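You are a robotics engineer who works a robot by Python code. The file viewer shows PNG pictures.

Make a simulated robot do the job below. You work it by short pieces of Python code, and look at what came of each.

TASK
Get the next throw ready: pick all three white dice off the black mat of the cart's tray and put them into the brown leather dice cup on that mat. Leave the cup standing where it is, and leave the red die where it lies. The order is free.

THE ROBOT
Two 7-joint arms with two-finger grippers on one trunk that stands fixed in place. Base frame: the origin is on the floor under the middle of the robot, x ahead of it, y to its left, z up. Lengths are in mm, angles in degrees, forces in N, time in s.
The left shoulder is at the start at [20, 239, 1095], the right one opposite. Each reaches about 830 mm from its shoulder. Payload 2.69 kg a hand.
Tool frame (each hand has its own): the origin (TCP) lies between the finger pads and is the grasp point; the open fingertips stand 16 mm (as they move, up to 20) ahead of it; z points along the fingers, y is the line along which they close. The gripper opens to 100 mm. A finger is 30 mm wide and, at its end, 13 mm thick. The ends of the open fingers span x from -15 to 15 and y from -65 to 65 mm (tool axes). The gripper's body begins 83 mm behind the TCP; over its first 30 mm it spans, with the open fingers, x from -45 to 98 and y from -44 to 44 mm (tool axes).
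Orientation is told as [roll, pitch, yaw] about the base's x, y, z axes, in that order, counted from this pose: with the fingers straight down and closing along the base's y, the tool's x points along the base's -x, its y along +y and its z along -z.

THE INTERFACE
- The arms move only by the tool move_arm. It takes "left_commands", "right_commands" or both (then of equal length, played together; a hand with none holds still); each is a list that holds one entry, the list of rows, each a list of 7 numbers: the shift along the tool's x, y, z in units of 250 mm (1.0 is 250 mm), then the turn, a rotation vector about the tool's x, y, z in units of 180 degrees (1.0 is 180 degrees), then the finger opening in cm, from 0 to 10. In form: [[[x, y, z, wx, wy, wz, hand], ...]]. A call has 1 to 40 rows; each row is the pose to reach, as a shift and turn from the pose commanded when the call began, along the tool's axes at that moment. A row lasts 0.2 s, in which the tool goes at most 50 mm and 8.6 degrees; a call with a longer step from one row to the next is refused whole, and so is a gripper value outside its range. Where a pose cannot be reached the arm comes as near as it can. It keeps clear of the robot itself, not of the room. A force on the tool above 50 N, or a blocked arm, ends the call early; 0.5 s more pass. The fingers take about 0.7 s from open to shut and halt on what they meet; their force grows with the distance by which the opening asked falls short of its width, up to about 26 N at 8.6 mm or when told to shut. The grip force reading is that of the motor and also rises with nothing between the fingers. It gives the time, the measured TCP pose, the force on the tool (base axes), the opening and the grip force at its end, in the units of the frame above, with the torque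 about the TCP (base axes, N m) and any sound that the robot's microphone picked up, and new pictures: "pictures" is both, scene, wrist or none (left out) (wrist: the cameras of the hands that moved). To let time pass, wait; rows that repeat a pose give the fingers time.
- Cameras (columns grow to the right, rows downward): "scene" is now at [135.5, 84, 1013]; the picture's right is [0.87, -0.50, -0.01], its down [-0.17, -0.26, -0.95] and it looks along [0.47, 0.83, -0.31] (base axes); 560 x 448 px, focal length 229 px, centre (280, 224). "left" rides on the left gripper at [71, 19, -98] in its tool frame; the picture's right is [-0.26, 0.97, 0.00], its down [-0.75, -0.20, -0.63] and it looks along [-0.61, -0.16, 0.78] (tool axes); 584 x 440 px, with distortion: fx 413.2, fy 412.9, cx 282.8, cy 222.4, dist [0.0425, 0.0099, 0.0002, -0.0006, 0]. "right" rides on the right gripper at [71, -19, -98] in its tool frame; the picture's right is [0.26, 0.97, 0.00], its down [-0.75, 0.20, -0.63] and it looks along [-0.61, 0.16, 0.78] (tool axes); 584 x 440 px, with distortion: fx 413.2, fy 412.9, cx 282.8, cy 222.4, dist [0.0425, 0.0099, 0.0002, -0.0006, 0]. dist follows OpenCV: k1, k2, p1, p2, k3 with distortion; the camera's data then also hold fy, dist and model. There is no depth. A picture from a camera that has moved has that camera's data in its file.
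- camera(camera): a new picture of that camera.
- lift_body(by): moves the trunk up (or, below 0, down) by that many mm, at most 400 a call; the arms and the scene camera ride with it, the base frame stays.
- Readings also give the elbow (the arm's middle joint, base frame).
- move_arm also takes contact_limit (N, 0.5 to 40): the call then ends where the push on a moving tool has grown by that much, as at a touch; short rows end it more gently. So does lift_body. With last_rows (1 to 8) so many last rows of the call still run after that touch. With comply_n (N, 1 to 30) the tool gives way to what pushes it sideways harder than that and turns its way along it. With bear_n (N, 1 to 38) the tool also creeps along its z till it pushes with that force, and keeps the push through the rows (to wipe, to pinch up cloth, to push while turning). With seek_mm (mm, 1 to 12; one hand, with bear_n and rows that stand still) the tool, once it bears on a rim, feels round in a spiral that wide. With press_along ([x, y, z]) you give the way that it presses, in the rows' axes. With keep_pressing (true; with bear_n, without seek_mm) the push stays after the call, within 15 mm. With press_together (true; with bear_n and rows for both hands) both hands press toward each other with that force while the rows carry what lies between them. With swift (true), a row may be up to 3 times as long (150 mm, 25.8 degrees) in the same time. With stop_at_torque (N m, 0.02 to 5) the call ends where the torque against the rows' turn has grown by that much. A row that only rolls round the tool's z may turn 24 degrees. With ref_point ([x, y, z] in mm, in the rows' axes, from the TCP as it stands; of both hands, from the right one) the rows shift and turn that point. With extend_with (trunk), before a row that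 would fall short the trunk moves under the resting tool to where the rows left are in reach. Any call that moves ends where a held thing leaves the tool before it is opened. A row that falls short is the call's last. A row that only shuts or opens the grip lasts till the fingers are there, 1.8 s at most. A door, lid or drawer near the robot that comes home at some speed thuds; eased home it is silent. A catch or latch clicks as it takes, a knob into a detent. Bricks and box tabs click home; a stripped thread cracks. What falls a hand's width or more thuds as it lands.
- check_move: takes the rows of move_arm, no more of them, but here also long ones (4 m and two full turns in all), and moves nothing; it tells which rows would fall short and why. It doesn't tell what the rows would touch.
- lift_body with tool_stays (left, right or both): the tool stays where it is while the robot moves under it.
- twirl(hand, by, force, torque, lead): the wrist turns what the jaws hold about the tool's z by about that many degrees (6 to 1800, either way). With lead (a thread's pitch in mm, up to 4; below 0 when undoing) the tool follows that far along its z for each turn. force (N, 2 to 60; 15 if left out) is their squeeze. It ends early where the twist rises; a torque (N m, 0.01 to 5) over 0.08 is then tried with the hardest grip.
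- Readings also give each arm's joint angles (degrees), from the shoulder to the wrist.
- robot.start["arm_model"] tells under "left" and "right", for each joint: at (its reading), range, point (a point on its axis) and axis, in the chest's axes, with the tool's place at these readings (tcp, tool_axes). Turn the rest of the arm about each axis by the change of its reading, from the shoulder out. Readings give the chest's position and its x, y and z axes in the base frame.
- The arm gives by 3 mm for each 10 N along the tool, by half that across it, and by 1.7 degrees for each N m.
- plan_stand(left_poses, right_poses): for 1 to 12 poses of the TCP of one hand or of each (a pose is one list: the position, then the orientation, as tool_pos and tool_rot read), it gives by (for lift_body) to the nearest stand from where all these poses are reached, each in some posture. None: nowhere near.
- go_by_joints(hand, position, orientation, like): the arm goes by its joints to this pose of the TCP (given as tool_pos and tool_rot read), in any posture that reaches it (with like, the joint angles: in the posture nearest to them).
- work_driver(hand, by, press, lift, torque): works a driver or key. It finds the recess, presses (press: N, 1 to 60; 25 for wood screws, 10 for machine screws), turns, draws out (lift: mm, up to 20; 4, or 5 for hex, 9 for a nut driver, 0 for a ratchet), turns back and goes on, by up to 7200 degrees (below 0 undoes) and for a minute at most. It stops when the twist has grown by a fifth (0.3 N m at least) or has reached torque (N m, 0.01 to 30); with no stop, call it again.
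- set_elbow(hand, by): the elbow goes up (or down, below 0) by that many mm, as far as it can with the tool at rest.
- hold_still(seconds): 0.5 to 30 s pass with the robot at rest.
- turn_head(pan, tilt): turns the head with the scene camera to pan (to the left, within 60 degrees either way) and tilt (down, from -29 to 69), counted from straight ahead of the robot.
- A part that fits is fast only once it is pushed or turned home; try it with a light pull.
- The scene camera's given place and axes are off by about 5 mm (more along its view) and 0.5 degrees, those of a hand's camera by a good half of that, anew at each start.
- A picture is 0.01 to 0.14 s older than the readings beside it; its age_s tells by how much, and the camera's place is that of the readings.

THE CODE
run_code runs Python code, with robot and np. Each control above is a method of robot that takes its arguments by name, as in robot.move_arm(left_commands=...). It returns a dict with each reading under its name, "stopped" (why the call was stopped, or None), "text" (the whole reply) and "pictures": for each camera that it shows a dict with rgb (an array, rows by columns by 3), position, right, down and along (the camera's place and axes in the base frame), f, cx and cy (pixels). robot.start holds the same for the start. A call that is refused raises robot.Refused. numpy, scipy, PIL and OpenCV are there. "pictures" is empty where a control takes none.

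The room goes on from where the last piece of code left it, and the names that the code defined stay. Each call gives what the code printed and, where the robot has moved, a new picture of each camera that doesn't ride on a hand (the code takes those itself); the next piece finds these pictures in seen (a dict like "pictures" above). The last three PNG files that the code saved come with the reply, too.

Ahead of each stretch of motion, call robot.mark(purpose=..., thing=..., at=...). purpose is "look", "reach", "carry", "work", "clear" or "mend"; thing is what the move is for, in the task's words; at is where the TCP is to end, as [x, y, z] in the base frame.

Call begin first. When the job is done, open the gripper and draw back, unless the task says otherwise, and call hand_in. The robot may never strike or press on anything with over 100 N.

Request:
begin()

```text
The code runs in /workdir/runs/start0.
clock: 0.0
left_tool_pos: [286.4, 411.1, 1138.6]
left_tool_rot: [-0.2, 0.5, 0.0]
left_ft_force: [0.0, 0.0, -0.2]
left_ft_torque: [0.0, 0.0, 0.01]
left_grip_width: 99.8
left_gripper_force: 0.0
left_joint angles: [171.9, -14.3, -48.8, 113.1, 16.6, -72.8, -53.5]
left_elbow: [83.8, 177.2, 1406.3]
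right_tool_pos: [363.3, 25.5, 1100.4]
right_tool_rot: [-0.1, 0.0, 0.1]
right_ft_force: [-1.0, 0.1, 0.2]
right_ft_torque: [-0.02, -0.03, 0.03]
right_grip_width: 99.7
right_gripper_force: 0.0
right_joint angles: [128.8, 9.9, 84.3, 93.3, 127.2, 89.7, -98.7]
right_elbow: [272.5, -265.2, 1294.3]
trunk travel left (down, up): [-322.0, 368.0]
chest position: [18.5, 0.3, 1095.1]
chest axes: [[0.9999, 0.0003, -0.0172], [-0.0003, 1.0, 0.0], [0.0172, 0.0, 0.9999]]
head pan, tilt: [60.2, 17.7]
at 0 s; pictures: scene
```

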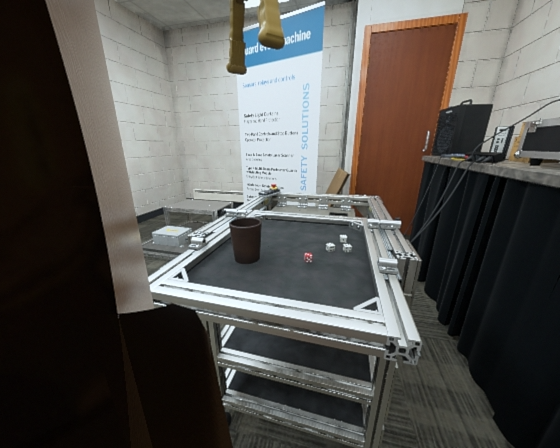

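```python
from PIL import Image
import cv2, json
print({k:(v if k not in('pictures','arm_model') else '...') for k,v in robot.start.items()})
print(robot.start['arm_model'])
P={}
for c in ['scene','left','right']:
    r=robot.camera(camera=c)
    p=r['pictures'][c]; P[c]=p
    print(c,{k:v for k,v in p.items() if k!='rgb'})
im=Image.fromarray(P['scene']['rgb']).crop((140,170,430,370)).resize((1450,1000),Image.BICUBIC); im.save('s.png')
Image.fromarray(P['left']['rgb']).resize((1168,880),Image.BICUBIC).save('l.png')
Image.fromarray(P['right']['rgb']).save('r.png')
```

```text
{'stopped': None, 'text': 'clock: 0.0\nleft_tool_pos: [286.4, 411.1, 1138.6]\nleft_tool_rot: [-0.2, 0.5, 0.0]\nleft_ft_force: [0.0, 0.0, -0.2]\nleft_ft_torque: [0.0, 0.0, 0.01]\nleft_grip_width: 99.8\nleft_gripper_force: 0.0\nleft_joint angles: [171.9, -14.3, -48.8, 113.1, 16.6, -72.8, -53.5]\nleft_elbow: [83.8, 177.2, 1406.3]\nright_tool_pos: [363.3, 25.5, 1100.4]\nright_tool_rot: [-0.1, 0.0, 0.1]\nright_ft_force: [-1.0, 0.1, 0.2]\nright_ft_torque: [-0.02, -0.03, 0.03]\nright_grip_width: 99.7\nright_gripper_force: 0.0\nright_joint angles: [128.8, 9.9, 84.3, 93.3, 127.2, 89.7, -98.7]\nright_elbow: [272.5, -265.2, 1294.3]\ntrunk travel left (down, up): [-322.0, 368.0]\nchest position: [18.5, 0.3, 1095.1]\nchest axes: [[0.9999, 0.0003, -0.0172], [-0.0003, 1.0, 0.0], [0.0172, 0.0, 0.9999]]\nhead pan, tilt: [60.2, 17.7]', 'clock': 0.0, 'left_tool_pos': [286.4, 411.1, 1138.6], 'left_tool_rot': [-0.2, 0.5, 0.0], 'left_ft_force': [0.0, 0.0, -0.2], 'left_ft_torque': [0.0, 0.0, 0.01], 'left_grip_width': 99.8, 'left_gripper_force': 0.0, 'left_joint angles': [171.9, -14.3, -48.8, 113.1, 16.6, -72.8, -53.5], 'left_elbow': [83.8, 177.2, 1406.3], 'right_tool_pos': [363.3, 25.5, 1100.4], 'right_tool_rot': [-0.1, 0.0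, 0.1], 'right_ft_force': [-1.0, 0.1, 0.2], 'right_ft_torque': [-0.02, -0.03, 0.03], 'right_grip_width': 99.7, 'right_gripper_force': 0.0, 'right_joint angles': [128.8, 9.9, 84.3, 93.3, 127.2, 89.7, -98.7], 'right_elbow': [272.5, -265.2, 1294.3], 'trunk travel left (down, up)': [-322.0, 368.0], 'chest position': [18.5, 0.3, 1095.1], 'chest axes': [[0.9999, 0.0003, -0.0172], [-0.0003, 1.0, 0.0], [0.0172, 0.0, 0.9999]], 'head pan, tilt': [60.2, 17.7], 'pictures': '...', 'arm_model': '...'}
{'left': {'at': [171.91, -14.26, -48.84, 113.11, 16.63, -72.84, -53.55], 'range': [[-66.0, 170.0], [-23.0, 147.0], [-147.0, 147.0], [2.0, 144.0], [-164.0, 164.0], [-115.0, 115.0], [-172.0, 172.0]], 'point': [[1.2, 169.7, 0.5], [1.2, 238.8, 0.5], [12.7, 214.9, 93.5], [59.8, 180.9, 313.6], [125.6, 255.8, 314.0], [241.9, 411.2, 256.7], [243.3, 411.1, 201.7]], 'axis': [[0.0, -1.0, 0.0], [-0.9923, 0.0, 0.1236], [-0.1198, 0.2463, -0.9618], [-0.7271, 0.6379, 0.2539], [-0.5747, -0.7678, 0.2831], [0.8041, -0.5941, 0.0213], [-0.0245, 0.0027, 0.9997]], 'slides': [False, False, False, False, False, False, False], 'tcp': [246.9, 410.7, 51.7], 'tool_axes': [[-0.9997, -0.0001, -0.0245], [-0.0001, 1.0, -0.0027], [0.0245, -0.0027, -0.9997]]}, 'right': {'at': [128.79, 9.91, 84.31, 93.28, 127.19, 89.65, -98.74], 'range': [[-66.0, 170.0], [-23.0, 147.0], [-147.0, 147.0], [2.0, 144.0], [-164.0, 164.0], [-115.0, 115.0], [-172.0, 172.0]], 'point': [[1.2, -169.8, 0.4], [1.2, -238.9, 0.4], [74.4, -255.5, 61.4], [251.0, -265.4, 204.6], [288.1, -174.7, 223.0], [318.8, 25.4, 222.5], [320.7, 25.3, 167.5]], 'axis': [[0.0, -1.0, 0.0], [0.6398, 0.0, -0.7685], [0.757, -0.1722, 0.6303], [-0.6236, 0.0977, 0.7756], [0.1515, 0.9885, -0.0027], [-0.9879, 0.1513, -0.034], [0.0341, -0.0018, -0.9994]], 'slides': [False, False, False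, False, False, False, False], 'tcp': [325.8, 25.0, 17.6], 'tool_axes': [[-0.9994, -0.0006, -0.0341], [-0.0005, 1.0, -0.0018], [0.0341, -0.0018, -0.9994]]}}
scene {'position': array([ 135.5,   84. , 1013. ]), 'right': array([ 0.8675, -0.4973, -0.0149]), 'down': array([-0.1678, -0.2642, -0.9498]), 'along': array([ 0.4684,  0.8264, -0.3126]), 'f': 228.9, 'cx': 280.0, 'cy': 224.0, 'age_s': 0.094}
left {'position': array([ 216.6,  429.6, 1236.6]), 'right': array([ 0.2574,  0.9663, -0.005 ]), 'down': array([ 0.7571, -0.1985,  0.6225]), 'along': array([ 0.6006, -0.1641, -0.7826]), 'f': 413.2, 'cx': 282.8, 'cy': 222.4, 'fy': 412.9, 'dist': array([ 0.0425,  0.0099,  0.0002, -0.0006,  0.    ]), 'model': 'radial', 'age_s': 0.122}
right {'position': array([ 293. ,    8.2, 1199.8]), 'right': array([-2.599e-01,  9.656e-01, -9.000e-04]), 'down': array([0.7501, 0.2024, 0.6296]), 'along': array([ 0.6081,  0.163 , -0.7769]), 'f': 413.2, 'cx': 282.8, 'cy': 222.4, 'fy': 412.9, 'dist': array([ 0.0425,  0.0099,  0.0002, -0.0006,  0.    ]), 'model': 'radial', 'age_s': 0.097}
at 0 s; pictures: s.png, l.png, r.png
```

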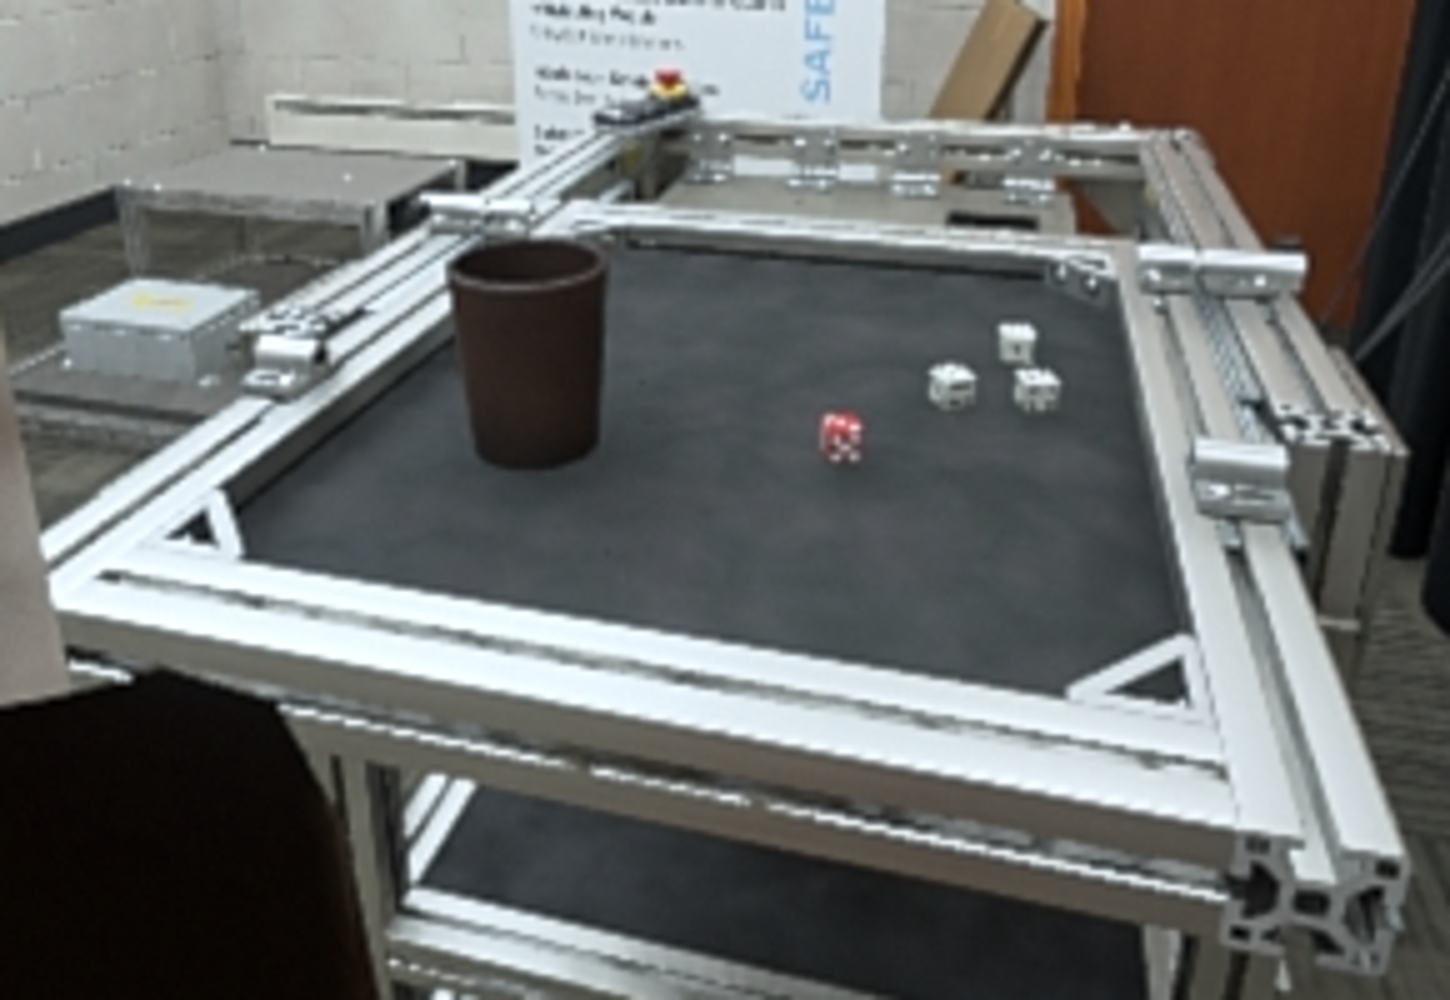

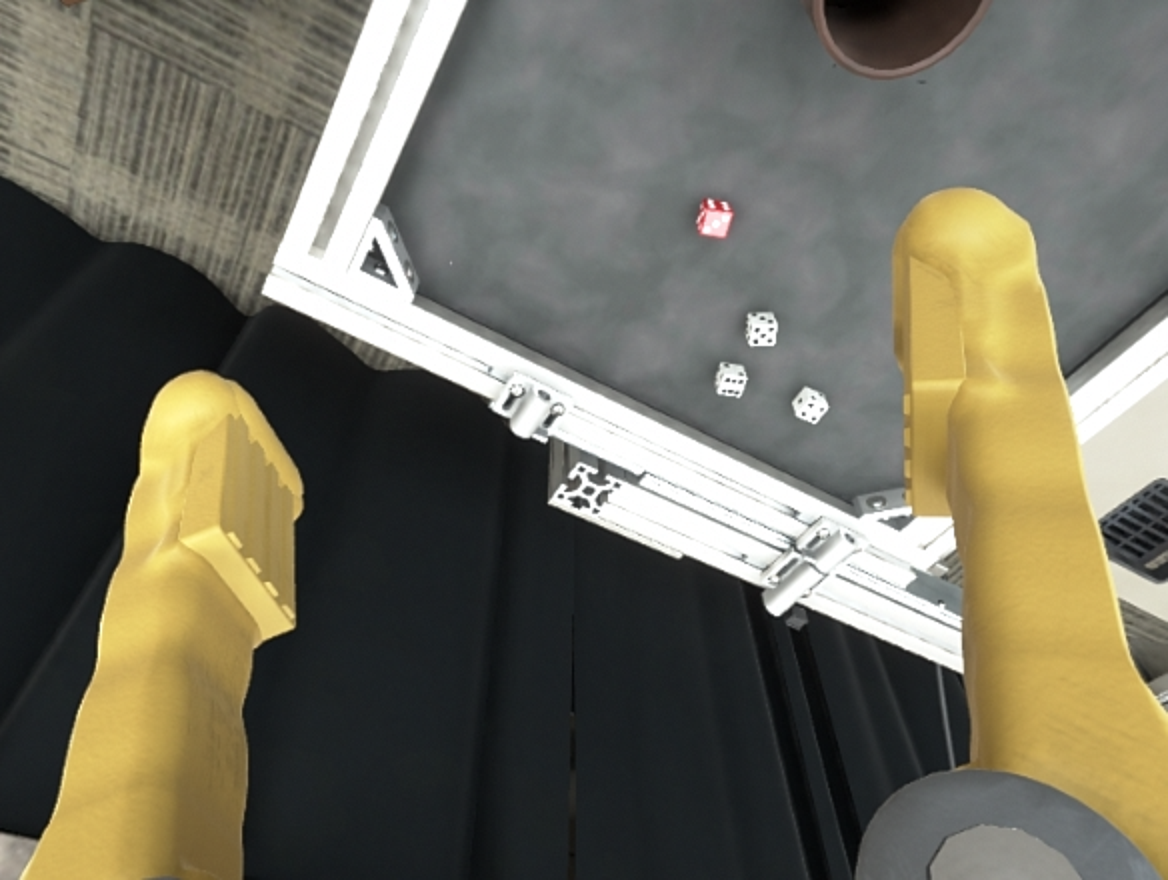

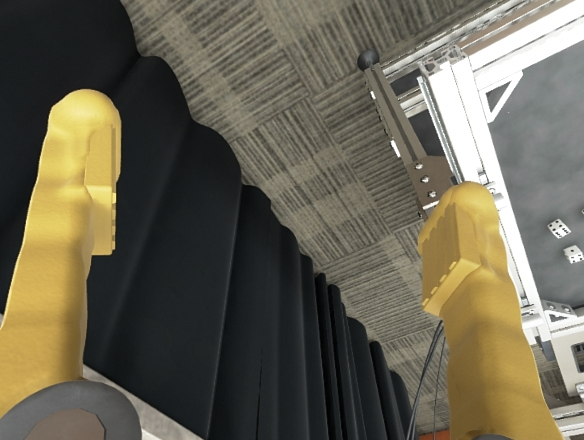

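```python
from scipy.spatial.transform import Rotation as Rot
def ray(p,u,v):
    if 'dist' in p:
        K=np.array([[p['f'],0,p['cx']],[0,p['fy'],p['cy']],[0,0,1.]])
        x,y=cv2.undistortPoints(np.array([[[u,v]]],float),K,np.array(p['dist'],float))[0,0]
    else:
        x=(u-p['cx'])/p['f'];y=(v-p['cy'])/p['f']
    d=np.array(p['right'])*x+np.array(p['down'])*y+np.array(p['along'])
    return np.array(p['position'],float),d/np.linalg.norm(d)
def proj(p,X):
    X=np.atleast_2d(np.array(X,float))-p['position']
    c=np.stack([X@p['right'],X@p['down'],X@p['along']],1)
    if 'dist' in p:
        K=np.array([[p['f'],0,p['cx']],[0,p['fy'],p['cy']],[0,0,1.]])
        return cv2.projectPoints(c,np.zeros(3),np.zeros(3),K,np.array(p['dist'],float))[0][:,0]
    return c[:,:2]/c[:,2:]*p['f']+[p['cx'],p['cy']]
def tri(rs):
    A=np.zeros((3,3));b=np.zeros(3)
    for o,d in rs:
        M=np.eye(3)-np.outer(d,d);A+=M;b+=M@o
    X=np.linalg.solve(A,b)
    return X,[round(float(np.linalg.norm(np.cross(X-o,d))),1) for o,d in rs]
def onz(p,u,v,z):
    o,d=ray(p,u,v);return o+d*(z-o[2])/d[2]
s=lambda x,y:(140+(x+.5)/5-.5,170+(y+.5)/5-.5)
l=lambda x,y:((x+.5)/2-.5,(y+.5)/2-.5)
for n,a,b in [('red',(841,437),(714,218)),('A',(951,386),(761,329)),('B',(1037,389),(731,380)),('C',(1016,342),(811,405))]:
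    print(n,tri([ray(P['scene'],*s(*a)),ray(P['left'],*l(*b))]))
Image.fromarray(P['left']['rgb']).crop((330,85,450,225)).resize((960,1120),Image.BICUBIC).save('l.png')
Image.fromarray(P['scene']['rgb']).crop((220,205,280,275)).resize((960,1120),Image.BICUBIC).save('s.png')
```

```text
red (array([423.62233397, 460.78803653, 779.70561511]), [3.2, 3.2])
A (array([504.46554744, 478.63442757, 779.44096534]), [3.1, 3.1])
B (array([539.25737899, 455.11554263, 778.52534406]), [2.8, 2.8])
C (array([572.54461059, 504.04011639, 779.94844421]), [2.5, 2.5])
at 0 s; pictures: l.png, s.png
```

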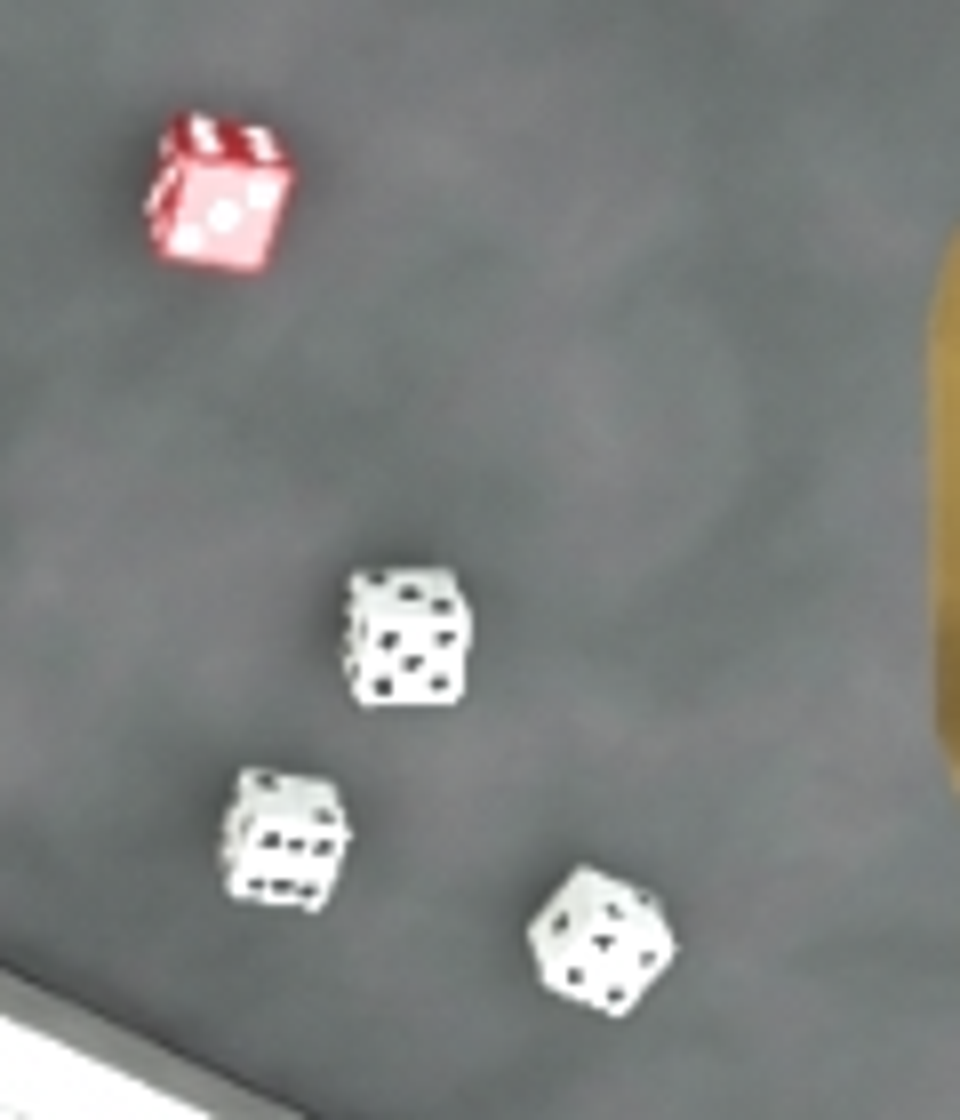

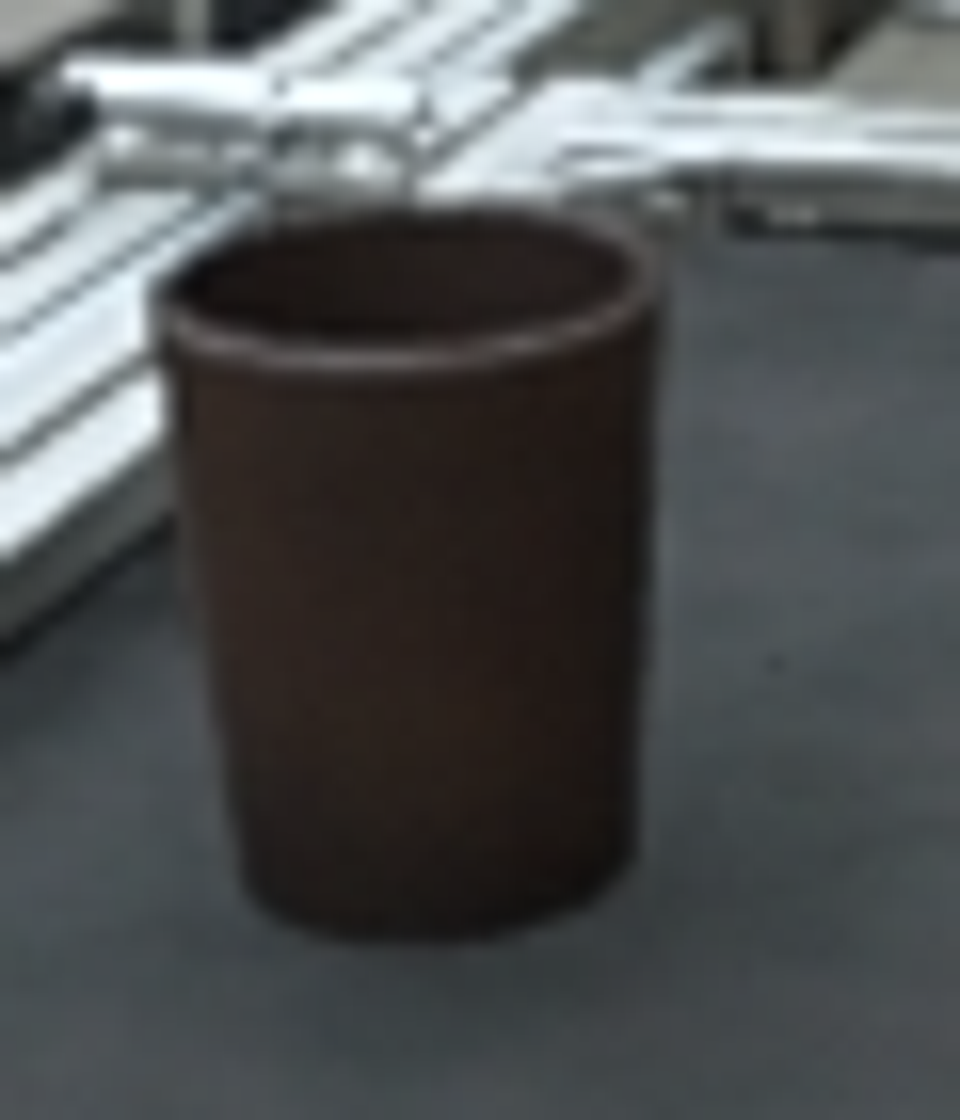

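```python
from scipy.optimize import least_squares
np.set_printoptions(precision=1,suppress=True)
D={'red':[423.6,460.8,779.7],'A':[504.5,478.6,779.4],'B':[539.3,455.1,778.5],'C':[572.5,504,780]}
for n in D: print(n,proj(P['right'],D[n]))
print(tri([ray(P['scene'],*s(1037,389)),ray(P['left'],*l(731,380)),ray(P['right'],559,228.5)]))
print(tri([ray(P['left'],*l(731,380)),ray(P['right'],559,228.5)]))
print(tri([ray(P['left'],*l(811,405)),ray(P['right'],573,254)]))
lc=lambda x,y:(330+(x+.5)/8-.5,85+(y+.5)/8-.5)
for n,pts in {'red':[(183,158),(295,168),(265,275),(155,262)],'A':[(367,620),(472,618),(462,703),(358,708)],'Ap':[(389,639),(445,637),(440,682),(383,686)],'B':[(250,818),(350,830),(322,912),(228,897)],'Bp':[(272,839),(323,847),(307,891),(256,884)],'C':[(604,878),(679,945),(622,1018),(545,975)],'Cp':[(603,941),(647,958),(616,995),(574,976)]}.items():
    X=np.array([onz(P['left'],*lc(*q),788) for q in pts]); e=np.roll(X,-1,0)-X
    print(n,X.mean(0),np.linalg.norm(e,axis=1),np.degrees(np.arctan2(e[:,1],e[:,0]))%90)
sc=lambda x,y:(220+(x+.5)/16-.5,205+(y+.5)/16-.5)
rim_s=[sc(*q) for q in [(160,305),(220,345),(350,362),(520,345),(620,305),(655,265),(590,222),(450,205),(300,225),(200,262)]]
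rim_l=[l(*q) for q in [(817,5),(826,42),(850,66),(882,74),(920,66),(960,40),(985,5)]]
def res(x):
    o=[]
    for p,pts in((P['scene'],rim_s),(P['left'],rim_l)):
        for q in pts:o.append(np.linalg.norm(onz(p,*q,x[2])[:2]-x[:2])-x[3])
    return o
f=least_squares(res,[330,570,870,38]);print(f.x,f.fun)
for q in [(245,885),(420,942),(635,860)]: print(onz(P['scene'],*sc(*q),771))
print('frame')
for q in [(415,293),(850,505),(465,0),(380,205),(1168,295),(1070,378)]: print(onz(P['left'],*l(*q),771))
print(tri([ray(P['scene'],*s(1240,455)),ray(P['left'],*l(530,415))]))
print(tri([ray(P['scene'],*s(1300,265)),ray(P['left'],*l(772,607))]))
```

```text
red [[642.5 155.7]]
A [[601.3 213.8]]
B [[564.7 230.1]]
C [[580.5 255.9]]
(array([541.6, 454.8, 775.2]), [4.3, 2.6, 3.4])
(array([544.4, 453.9, 772.5]), [1.8, 1.8])
(array([580.2, 504.1, 770.9]), [1.8, 1.8])
red [426.6 459.5 788. ] [16.  16.1 16.1 15.6] [69.7 67.1 67.9 66.5]
A [507.2 477.3 788. ] [16.1 15.3 16.2 15.9] [76.3 78.4 78.4 78.1]
Ap [506.9 477.3 788. ] [8.6 8.1 8.8 8.5] [77.5 78.5 79.8 77.1]
B [540.2 453.  788. ] [16.6 16.4 16.1 15.7] [67.1 66.7 64.4 68.6]
Bp [540.4 453.3 788. ] [8.6 8.8 8.6 9. ] [64.7 65.5 65.9 65.3]
C [572.1 502.6 788. ] [20.  16.6 17.  20.7] [32.8 51.8 43.3 57.7]
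Cp [574.7 502.  788. ] [8.6 8.5 8.7 8. ] [51.4 49.5 48.  49.3]
[309.2 543.1 859.5  35.4] [ 0.8  0.8  0.5 -1.4 -4.1 -3.5 -2.4  0.3 -1.  -1.1  0.5  1.9  2.5  2.4
  2.1  1.7 -0. ]
[278.6 550.2 771. ]
[293.7 520.8 771. ]
[330. 528. 771.]
frame
[431.9 271.8 771. ]
[684.4 525.3 771. ]
[286.3 356.4 771. ]
[373.5 273.2 771. ]
[553.6 719.4 771. ]
[603.5 670.3 771. ]
(array([513. , 325.5, 806.6]), [3.4, 3.4])
(array([739.2, 454.3, 808.5]), [1.6, 1.6])
at 0 s; pictures: none, as the robot has not moved
```

```python
R0=np.diag([-1.,1,-1])
def Rm(rpy): return Rot.from_euler('xyz',rpy,degrees=True).as_matrix()@R0
def rpy(R): return Rot.from_matrix(R@R0.T).as_euler('xyz',degrees=True)
cur={'p':np.array(robot.start['left_tool_pos']),'R':Rm(robot.start['left_tool_rot']),'g':10.}
def rows_from(poses,base=None):
    b=base or cur
    return [list(b['R'].T@(np.array(p)-b['p'])/250)+list(Rot.from_matrix(b['R'].T@R).as_rotvec(degrees=True)/180)+[float(g)] for p,R,g in poses]
G={'A':[507,477,789,0,0,-11.5],'B':[541,453,789,0,0,-24.5],'C':[576,502,789,0,0,-40.5],'C2':[576,502,789,0,0,49.5],'cup':[309,543,850,0,0,-11]}
for n,g in G.items():
    print(n,robot.plan_stand(left_poses=[g])['text'])
    print(robot.check_move(left_commands=[rows_from([(np.array(g[:3])+[0,0,70],Rm(g[3:]),4),(g[:3],Rm(g[3:]),4)])])['text'])
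print(robot.plan_stand(left_poses=[G[k] for k in ['A','B','C','cup']])['text'])
Image.fromarray(P['scene']['rgb']).crop((210,0,300,90)).resize((900,900),Image.BICUBIC).save('s.png')
```

```text
A by: -100.0
every row is in reach
B by: -100.0
every row is in reach
C by: None
every row is in reach
C2 by: None
every row is in reach
cup by: 0.0
every row is in reach
by: None
at 0 s; pictures: scene, s.png
```

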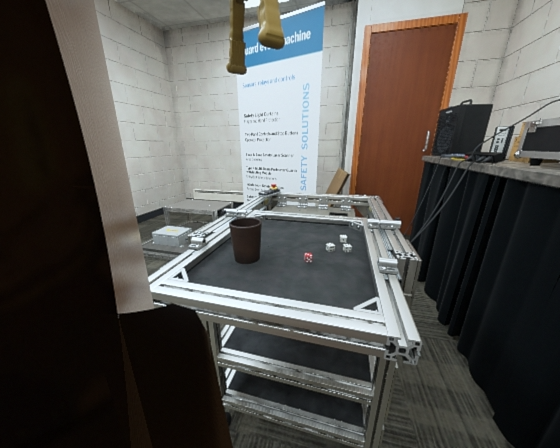

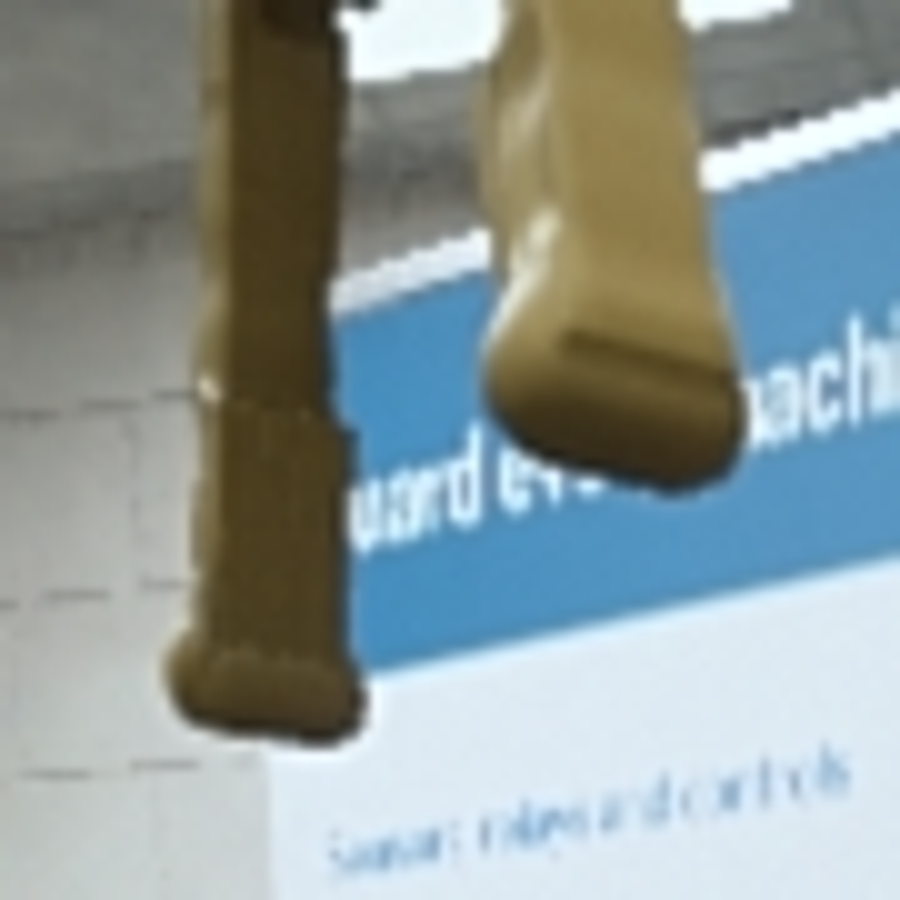

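```python
r=robot.camera(camera='left');print(r['text'],r.keys())
for pit in (0,-5,-10,-15):
    GG=[[507,477,789,0,pit,-11.5],[541,453,789,0,pit,-24.5],[576,502,789,0,pit,49.5],[576,502,789,0,pit,-40.5]]
    print(pit,[robot.plan_stand(left_poses=[g])['text'] for g in GG])
for x in (576,586,596,606,620):
  for yaw in(-40.5,49.5):
    g=[x,502,785,0,0,yaw]
    print(x,yaw,robot.check_move(left_commands=[rows_from([(np.array(g[:3])+[0,0,70],Rm(g[3:]),4),(g[:3],Rm(g[3:]),4)])])['text'])
```

```text
taken dict_keys(['stopped', 'text', 'taken', 'pictures'])
0 ['by: -100.0', 'by: -100.0', 'by: None', 'by: None']
-5 ['by: -100.0', 'by: -100.0', 'by: None', 'by: None']
-10 ['by: -100.0', 'by: -100.0', 'by: -100.0', 'by: None']
-15 ['by: -100.0', 'by: -100.0', 'by: -100.0', 'by: None']
576 -40.5 every row is in reach
576 49.5 every row is in reach
586 -40.5 left hand would fall short: row 2 (row 2: the arm is stretched; short by 47.0 mm and 0.0 degrees; the last pose is in reach with the trunk moved by -50.0 mm; with extend_with the robot looks for a place from which the rows are in reach)
586 49.5 left hand would fall short: row 2 (row 2: the arm is stretched; short by 47.0 mm and 0.0 degrees; the last pose is in reach with the trunk moved by -50.0 mm; with extend_with the robot looks for a place from which the rows are in reach)
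596 -40.5 left hand would fall short: row 1, 2 (row 1: the arm is stretched; short by 13.0 mm and 1.0 degrees; no clear posture reaches the last pose from here; it does with the tool turned by [23.0, -19.0, 0.0] degrees about the base axes; with extend_with the robot looks for a place from which the rows are in reach)
596 49.5 left hand would fall short: row 1, 2 (row 1: the arm is stretched; short by 13.0 mm and 1.0 degrees; no clear posture reaches the last pose from here; it does with the tool turned by [23.0, -19.0, 0.0] degrees about the base axes; with extend_with the robot looks for a place from which the rows are in reach)
606 -40.5 left hand would fall short: row 1, 2 (row 1: the arm is stretched; short by 24.0 mm and 2.0 degrees; no clear posture reaches the last pose from here; it does with the tool turned by [23.0, -19.0, 0.0] degrees about the base axes; with extend_with the robot looks for a place from which the rows are in reach)
606 49.5 left hand would fall short: row 1, 2 (row 1: the arm is stretched; short by 25.0 mm and 3.0 degrees; no clear posture reaches the last pose from here; it does with the tool turned by [23.0, -19.0, 0.0] degrees about the base axes; with extend_with the robot looks for a place from which the rows are in reach)
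620 -40.5 left hand would fall short: row 1, 2 (row 1: the arm is stretched; short by 40.0 mm and 3.0 degrees; no clear posture reaches the last pose from here; it does with the tool turned by [23.0, -19.0, 0.0] degrees about the base axes; with extend_with the robot looks for a place from which the rows are in reach)
620 49.5 left hand would fall short: row 1, 2 (row 1: the arm is stretched; short by 40.0 mm and 4.0 degrees; no clear posture reaches the last pose from here; it does with the tool turned by [23.0, -19.0, 0.0] degrees about the base axes; with extend_with the robot looks for a place from which the rows are in reach)
at 0 s; pictures: scene
```

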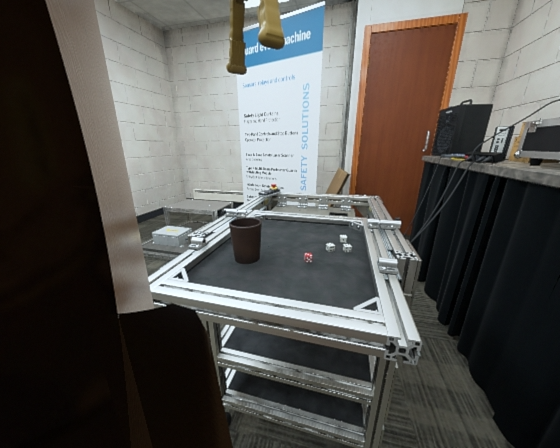

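```python
from scipy.spatial.transform import Slerp
from scipy.special import comb
def path(ctrl,R1,g1,vmax=42,nmin=3,gspan=(0,1),rspan=(0,1)):
    """Bezier from the commanded pose through control points; eased in and out"""
    C=np.array([cur['p']]+[np.array(c,float) for c in ctrl]);k=len(C)-1
    t=np.linspace(0,1,400)
    B=sum(comb(k,i)*(t**i*(1-t)**(k-i))[:,None]*C[i] for i in range(k+1))
    L=np.r_[0,np.cumsum(np.linalg.norm(np.diff(B,axis=0),axis=1))]
    sl=Slerp([0,1],Rot.from_matrix([cur['R'],R1]))
    for n in range(nmin,41):
        u=np.arange(1,n+1)/n; e=u*u*(3-2*u)
        pts=np.stack([np.interp(e*L[-1],L,B[:,j]) for j in range(3)],1)
        er=np.clip((e-rspan[0])/(rspan[1]-rspan[0]),0,1); eg=np.clip((u-gspan[0])/(gspan[1]-gspan[0]),0,1)
        ang=np.degrees(Rot.from_matrix(cur['R'].T@R1).magnitude())
        if np.max(np.diff(np.r_[0,e]))*L[-1]<=vmax and np.max(np.diff(np.r_[0,er]))*ang<=8: break
    return [(pts[i],sl(er[i]).as_matrix(),cur['g']+(g1-cur['g'])*eg[i]) for i in range(n)]
def show(r):
    print({k:r[k] for k in r if k.startswith('left_') or k in('stopped','clock','chest position') or 'sound' in k})
def go(poses,pictures='both',**kw):
    rows=rows_from(poses)
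    c=robot.check_move(left_commands=[rows])['text']
    if 'every row' not in c: raise Exception(c)
    r=robot.move_arm(left_commands=[rows],pictures=pictures,**kw)
    if r['stopped']:
        cur.update(p=np.array(r['left_tool_pos']),R=Rm(r['left_tool_rot']),g=poses[-1][2]);print(r['text'])
    else:
        cur.update(p=np.array(poses[-1][0],float),R=poses[-1][1],g=poses[-1][2]);show(r)
    return r
robot.mark(purpose='reach',thing='white die',at=[508,477,790])
r=go(path([[470,470,1040],[508,477,845]],Rm([0,0,-11.5]),3.6,gspan=(0,.7)))
H1=r['pictures'];rH1=r
Image.fromarray(H1['left']['rgb']).resize((1168,880),Image.BICUBIC).save('l.png')
Image.fromarray(H1['scene']['rgb']).crop((280,170,380,270)).resize((1000,1000),Image.BICUBIC).save('s.png')
```

```text
{'stopped': None, 'clock': 4.2, 'left_tool_pos': [508.0, 477.7, 842.5], 'left_tool_rot': [-0.2, 0.1, -11.5], 'left_ft_force': [-0.3, 0.8, 0.2], 'left_ft_torque': [0.01, 0.02, 0.0], 'left_grip_width': 36.1, 'left_gripper_force': 0.1, 'left_joint angles': [120.3, 12.2, -29.5, 75.0, 26.9, -49.1, -55.1], 'left_elbow': [302.3, 320.5, 1228.9], 'chest position': [19.2, 0.4, 1093.2]}
at 4 s; pictures: scene, l.png, s.png
```

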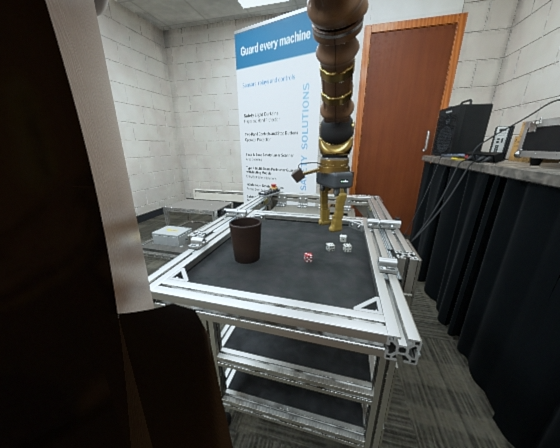

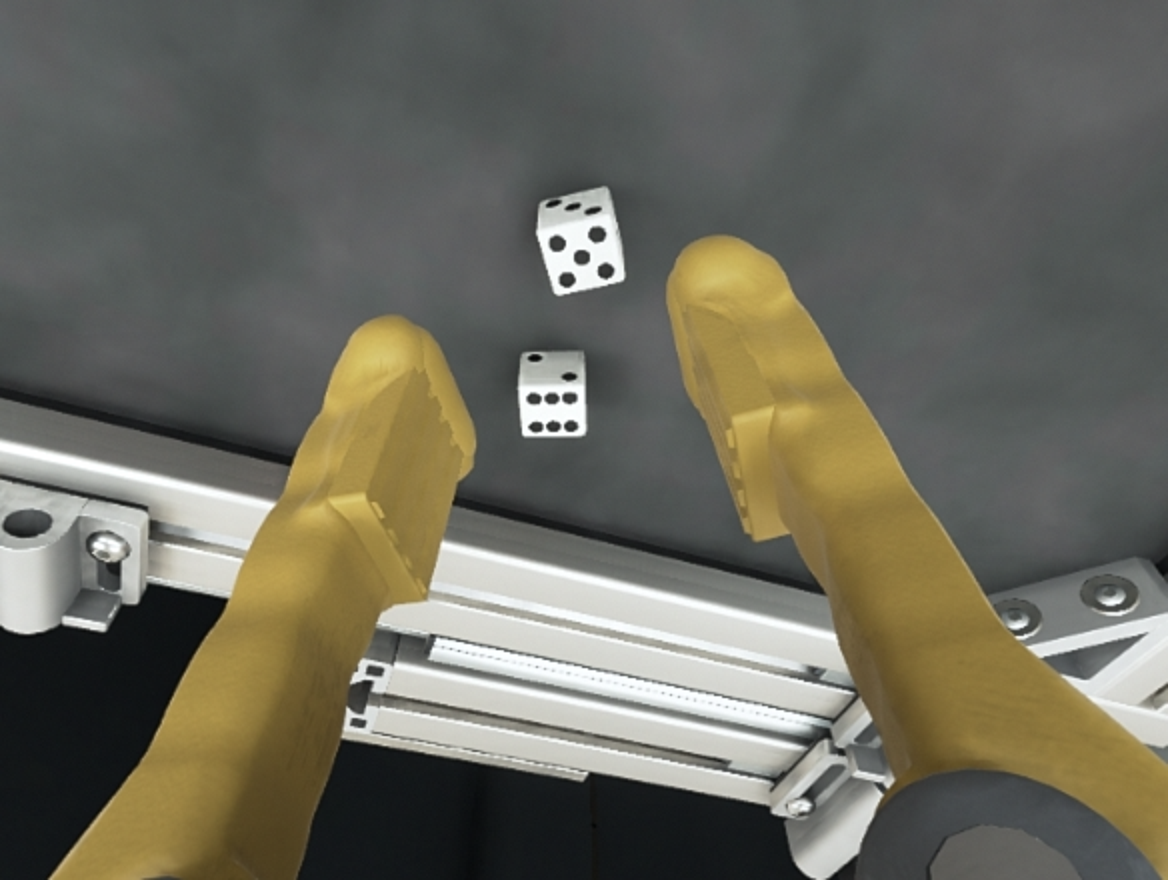

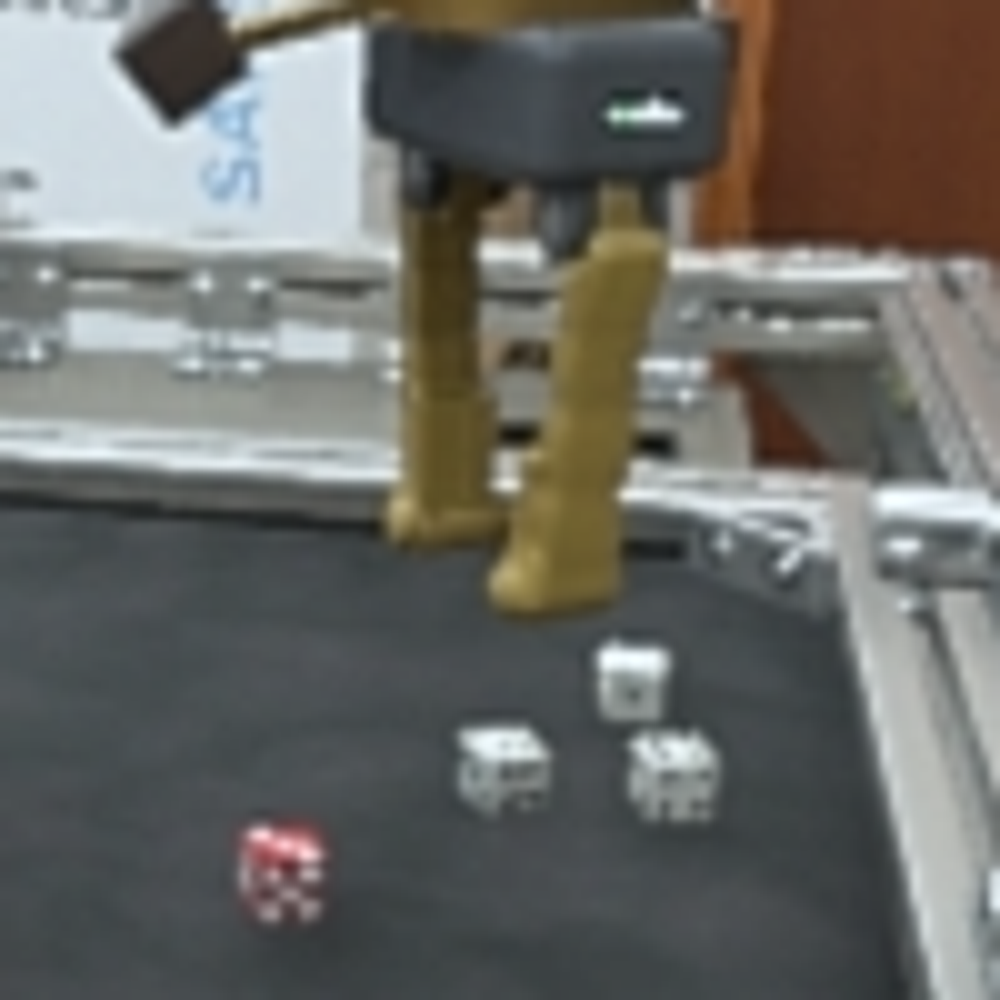

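```python
pl=robot.camera(camera='left')['pictures']['left'];print(pl['position'],H1['left']['position'],H1['scene']['position'])
Image.fromarray(pl['rgb']).crop((240,80,340,230)).resize((800,1200),Image.BICUBIC).save('l.png')
for n,a,b in [('A',(581.5,257),(412,662)),('B',(552.5,412.5),(289,865))]:
    print(n,tri([ray(pl,*l(*a)),ray(P['left'],*lc(*b))]))
for z in (780,784,788,792):
  for n,pts in {'Ap':[(557,243),(597.5,234),(605.5,270.5),(567,279.5)],'A':[(536,231),(615,213),(626,281),(554,297)],'Bp':[(534,398.5),(570.5,398),(571.5,426),(535.5,427)]}.items():
    X=np.array([onz(pl,*l(*q),z) for q in pts]); e=np.roll(X,-1,0)-X
    print(z,n,X.mean(0),np.linalg.norm(e,axis=1),np.degrees(np.arctan2(e[:,1],e[:,0]))%90)
# pad corners in the tool frame
Rt=Rm(rH1['left_tool_rot']);pt=np.array(rH1['left_tool_pos'])
def tray(p,q,Rt,pt):
    o,d=ray(p,*q);return Rt.T@(o-pt),Rt.T@d
for q,y in [((366,492),-18),((427,598),-18),((420,368),-18),((733,415),18),((753,541),18),((686,303),18)]:
    o,d=tray(pl,l(*q),Rt,pt);print(q,o+d*(y-o[1])/d[1], [o+d*(x-o[0])/d[0] for x in (11,-11)])
```

```text
[441.4 509.3 940.8] [441.4 509.3 940.8] [ 135.7   84.  1012.3]
A (array([512. , 477.3, 781.5]), [0.8, 0.8])
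B (array([545. , 453.5, 782.5]), [0.5, 0.5])
780 Ap [513.5 476.6 780. ] [8.6 8.5 8.5 8.7] [77.1 76.6 78.2 77.6]
780 A [513.4 476.8 780. ] [16.6 15.6 16.  15.7] [77.2 74.6 77.7 76.8]
780 Bp [547.3 452.5 780. ] [8.7 8.5 8.9 8.6] [64.8 65.5 65.8 64.7]
784 Ap [511.7 477.4 784. ] [8.4 8.3 8.3 8.4] [77.1 76.6 78.2 77.6]
784 A [511.7 477.6 784. ] [16.2 15.2 15.6 15.3] [77.2 74.6 77.7 76.8]
784 Bp [544.6 454.  784. ] [8.5 8.3 8.6 8.4] [64.8 65.5 65.8 64.7]
788 Ap [509.9 478.2 788. ] [8.2 8.1 8.1 8.2] [77.1 76.6 78.2 77.6]
788 A [509.9 478.4 788. ] [15.8 14.8 15.2 14.9] [77.2 74.6 77.7 76.8]
788 Bp [542.  455.4 788. ] [8.3 8.1 8.4 8.2] [64.8 65.5 65.8 64.7]
792 Ap [508.1 479.  792. ] [8.  7.9 7.9 8. ] [77.1 76.6 78.2 77.6]
792 A [508.1 479.2 792. ] [15.4 14.4 14.8 14.5] [77.2 74.6 77.7 76.8]
792 Bp [539.4 456.8 792. ] [8.1 7.8 8.2 8. ] [64.8 65.5 65.8 64.7]
(366, 492) [ 20.5 -18.  -33.8] [array([ 11. , -24.5, -21.9]), array([-11. , -39.7,   5.8])]
(427, 598) [  2.7 -18.  -33.5] [array([ 11. , -13.7, -41.3]), array([-11. , -25. , -20.7])]
(420, 368) [ 16.1 -18.   -4.1] [array([ 11. , -21.2,   4.5]), array([-11. , -35.2,  41.8])]
(733, 415) [ 61.5  18.  -85.3] [array([ 11. ,  21.2, -21.5]), array([-11. ,  22.6,   6.2])]
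(753, 541) [ 56.9  18.  -84.4] [array([ 11. ,  20. , -41.5]), array([-11.,  21., -21.])]
(686, 303) [ 44.6  18.  -51.8] [array([11. , 18.8,  5.7]), array([-11. ,  19.3,  43.4])]
at 4 s; pictures: l.png
```

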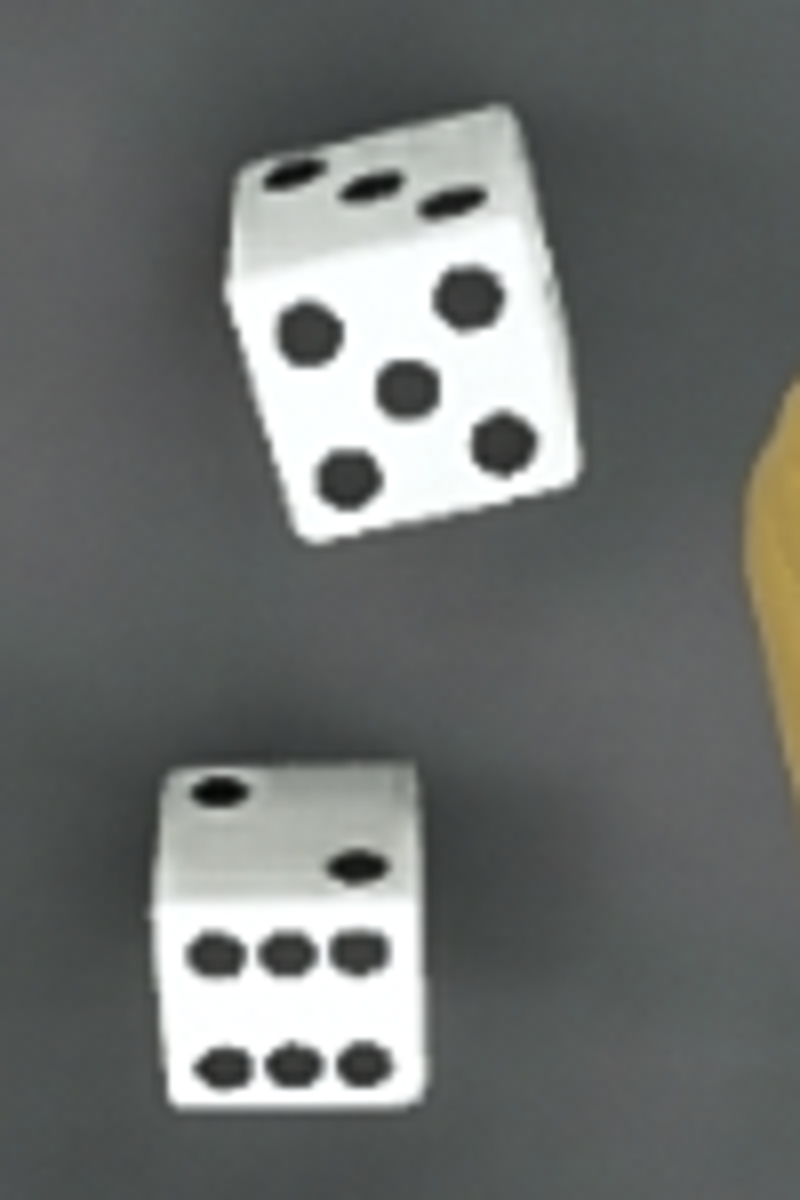

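```python
off=np.array(rH1['left_tool_pos'])-cur['p'];print(off)
cur['p']=cur['p']+off
robot.mark(purpose='reach',thing='white die',at=[512.5,478,787])
r=go(path([[512.5,478,820],[512.5,478,787]],Rm([0,0,-12.5]),3.6,vmax=16),contact_limit=3)
H2=r['pictures'];rH2=r
def pics(r,box=(280,190,380,290)):
    p=r['pictures']
    Image.fromarray(p['left']['rgb']).resize((1168,880),Image.BICUBIC).save('l.png')
    Image.fromarray(p['scene']['rgb']).crop(box).resize((1000,int(1000*(box[3]-box[1])/(box[2]-box[0]))),Image.BICUBIC).save('s.png')
pics(r)
```

```text
[ 0.   0.7 -2.5]
{'stopped': None, 'clock': 7.0, 'left_tool_pos': [509.7, 476.6, 787.4], 'left_tool_rot': [0.0, 0.3, -12.5], 'left_ft_force': [0.1, -0.5, 0.3], 'left_ft_torque': [-0.02, 0.0, -0.02], 'left_grip_width': 36.1, 'left_gripper_force': 0.1, 'left_joint angles': [113.2, 14.0, -26.1, 71.7, 27.3, -44.6, -55.5], 'left_elbow': [315.7, 328.9, 1190.8], 'chest position': [19.2, 0.4, 1093.2]}
at 7 s; pictures: scene, l.png, s.png
```

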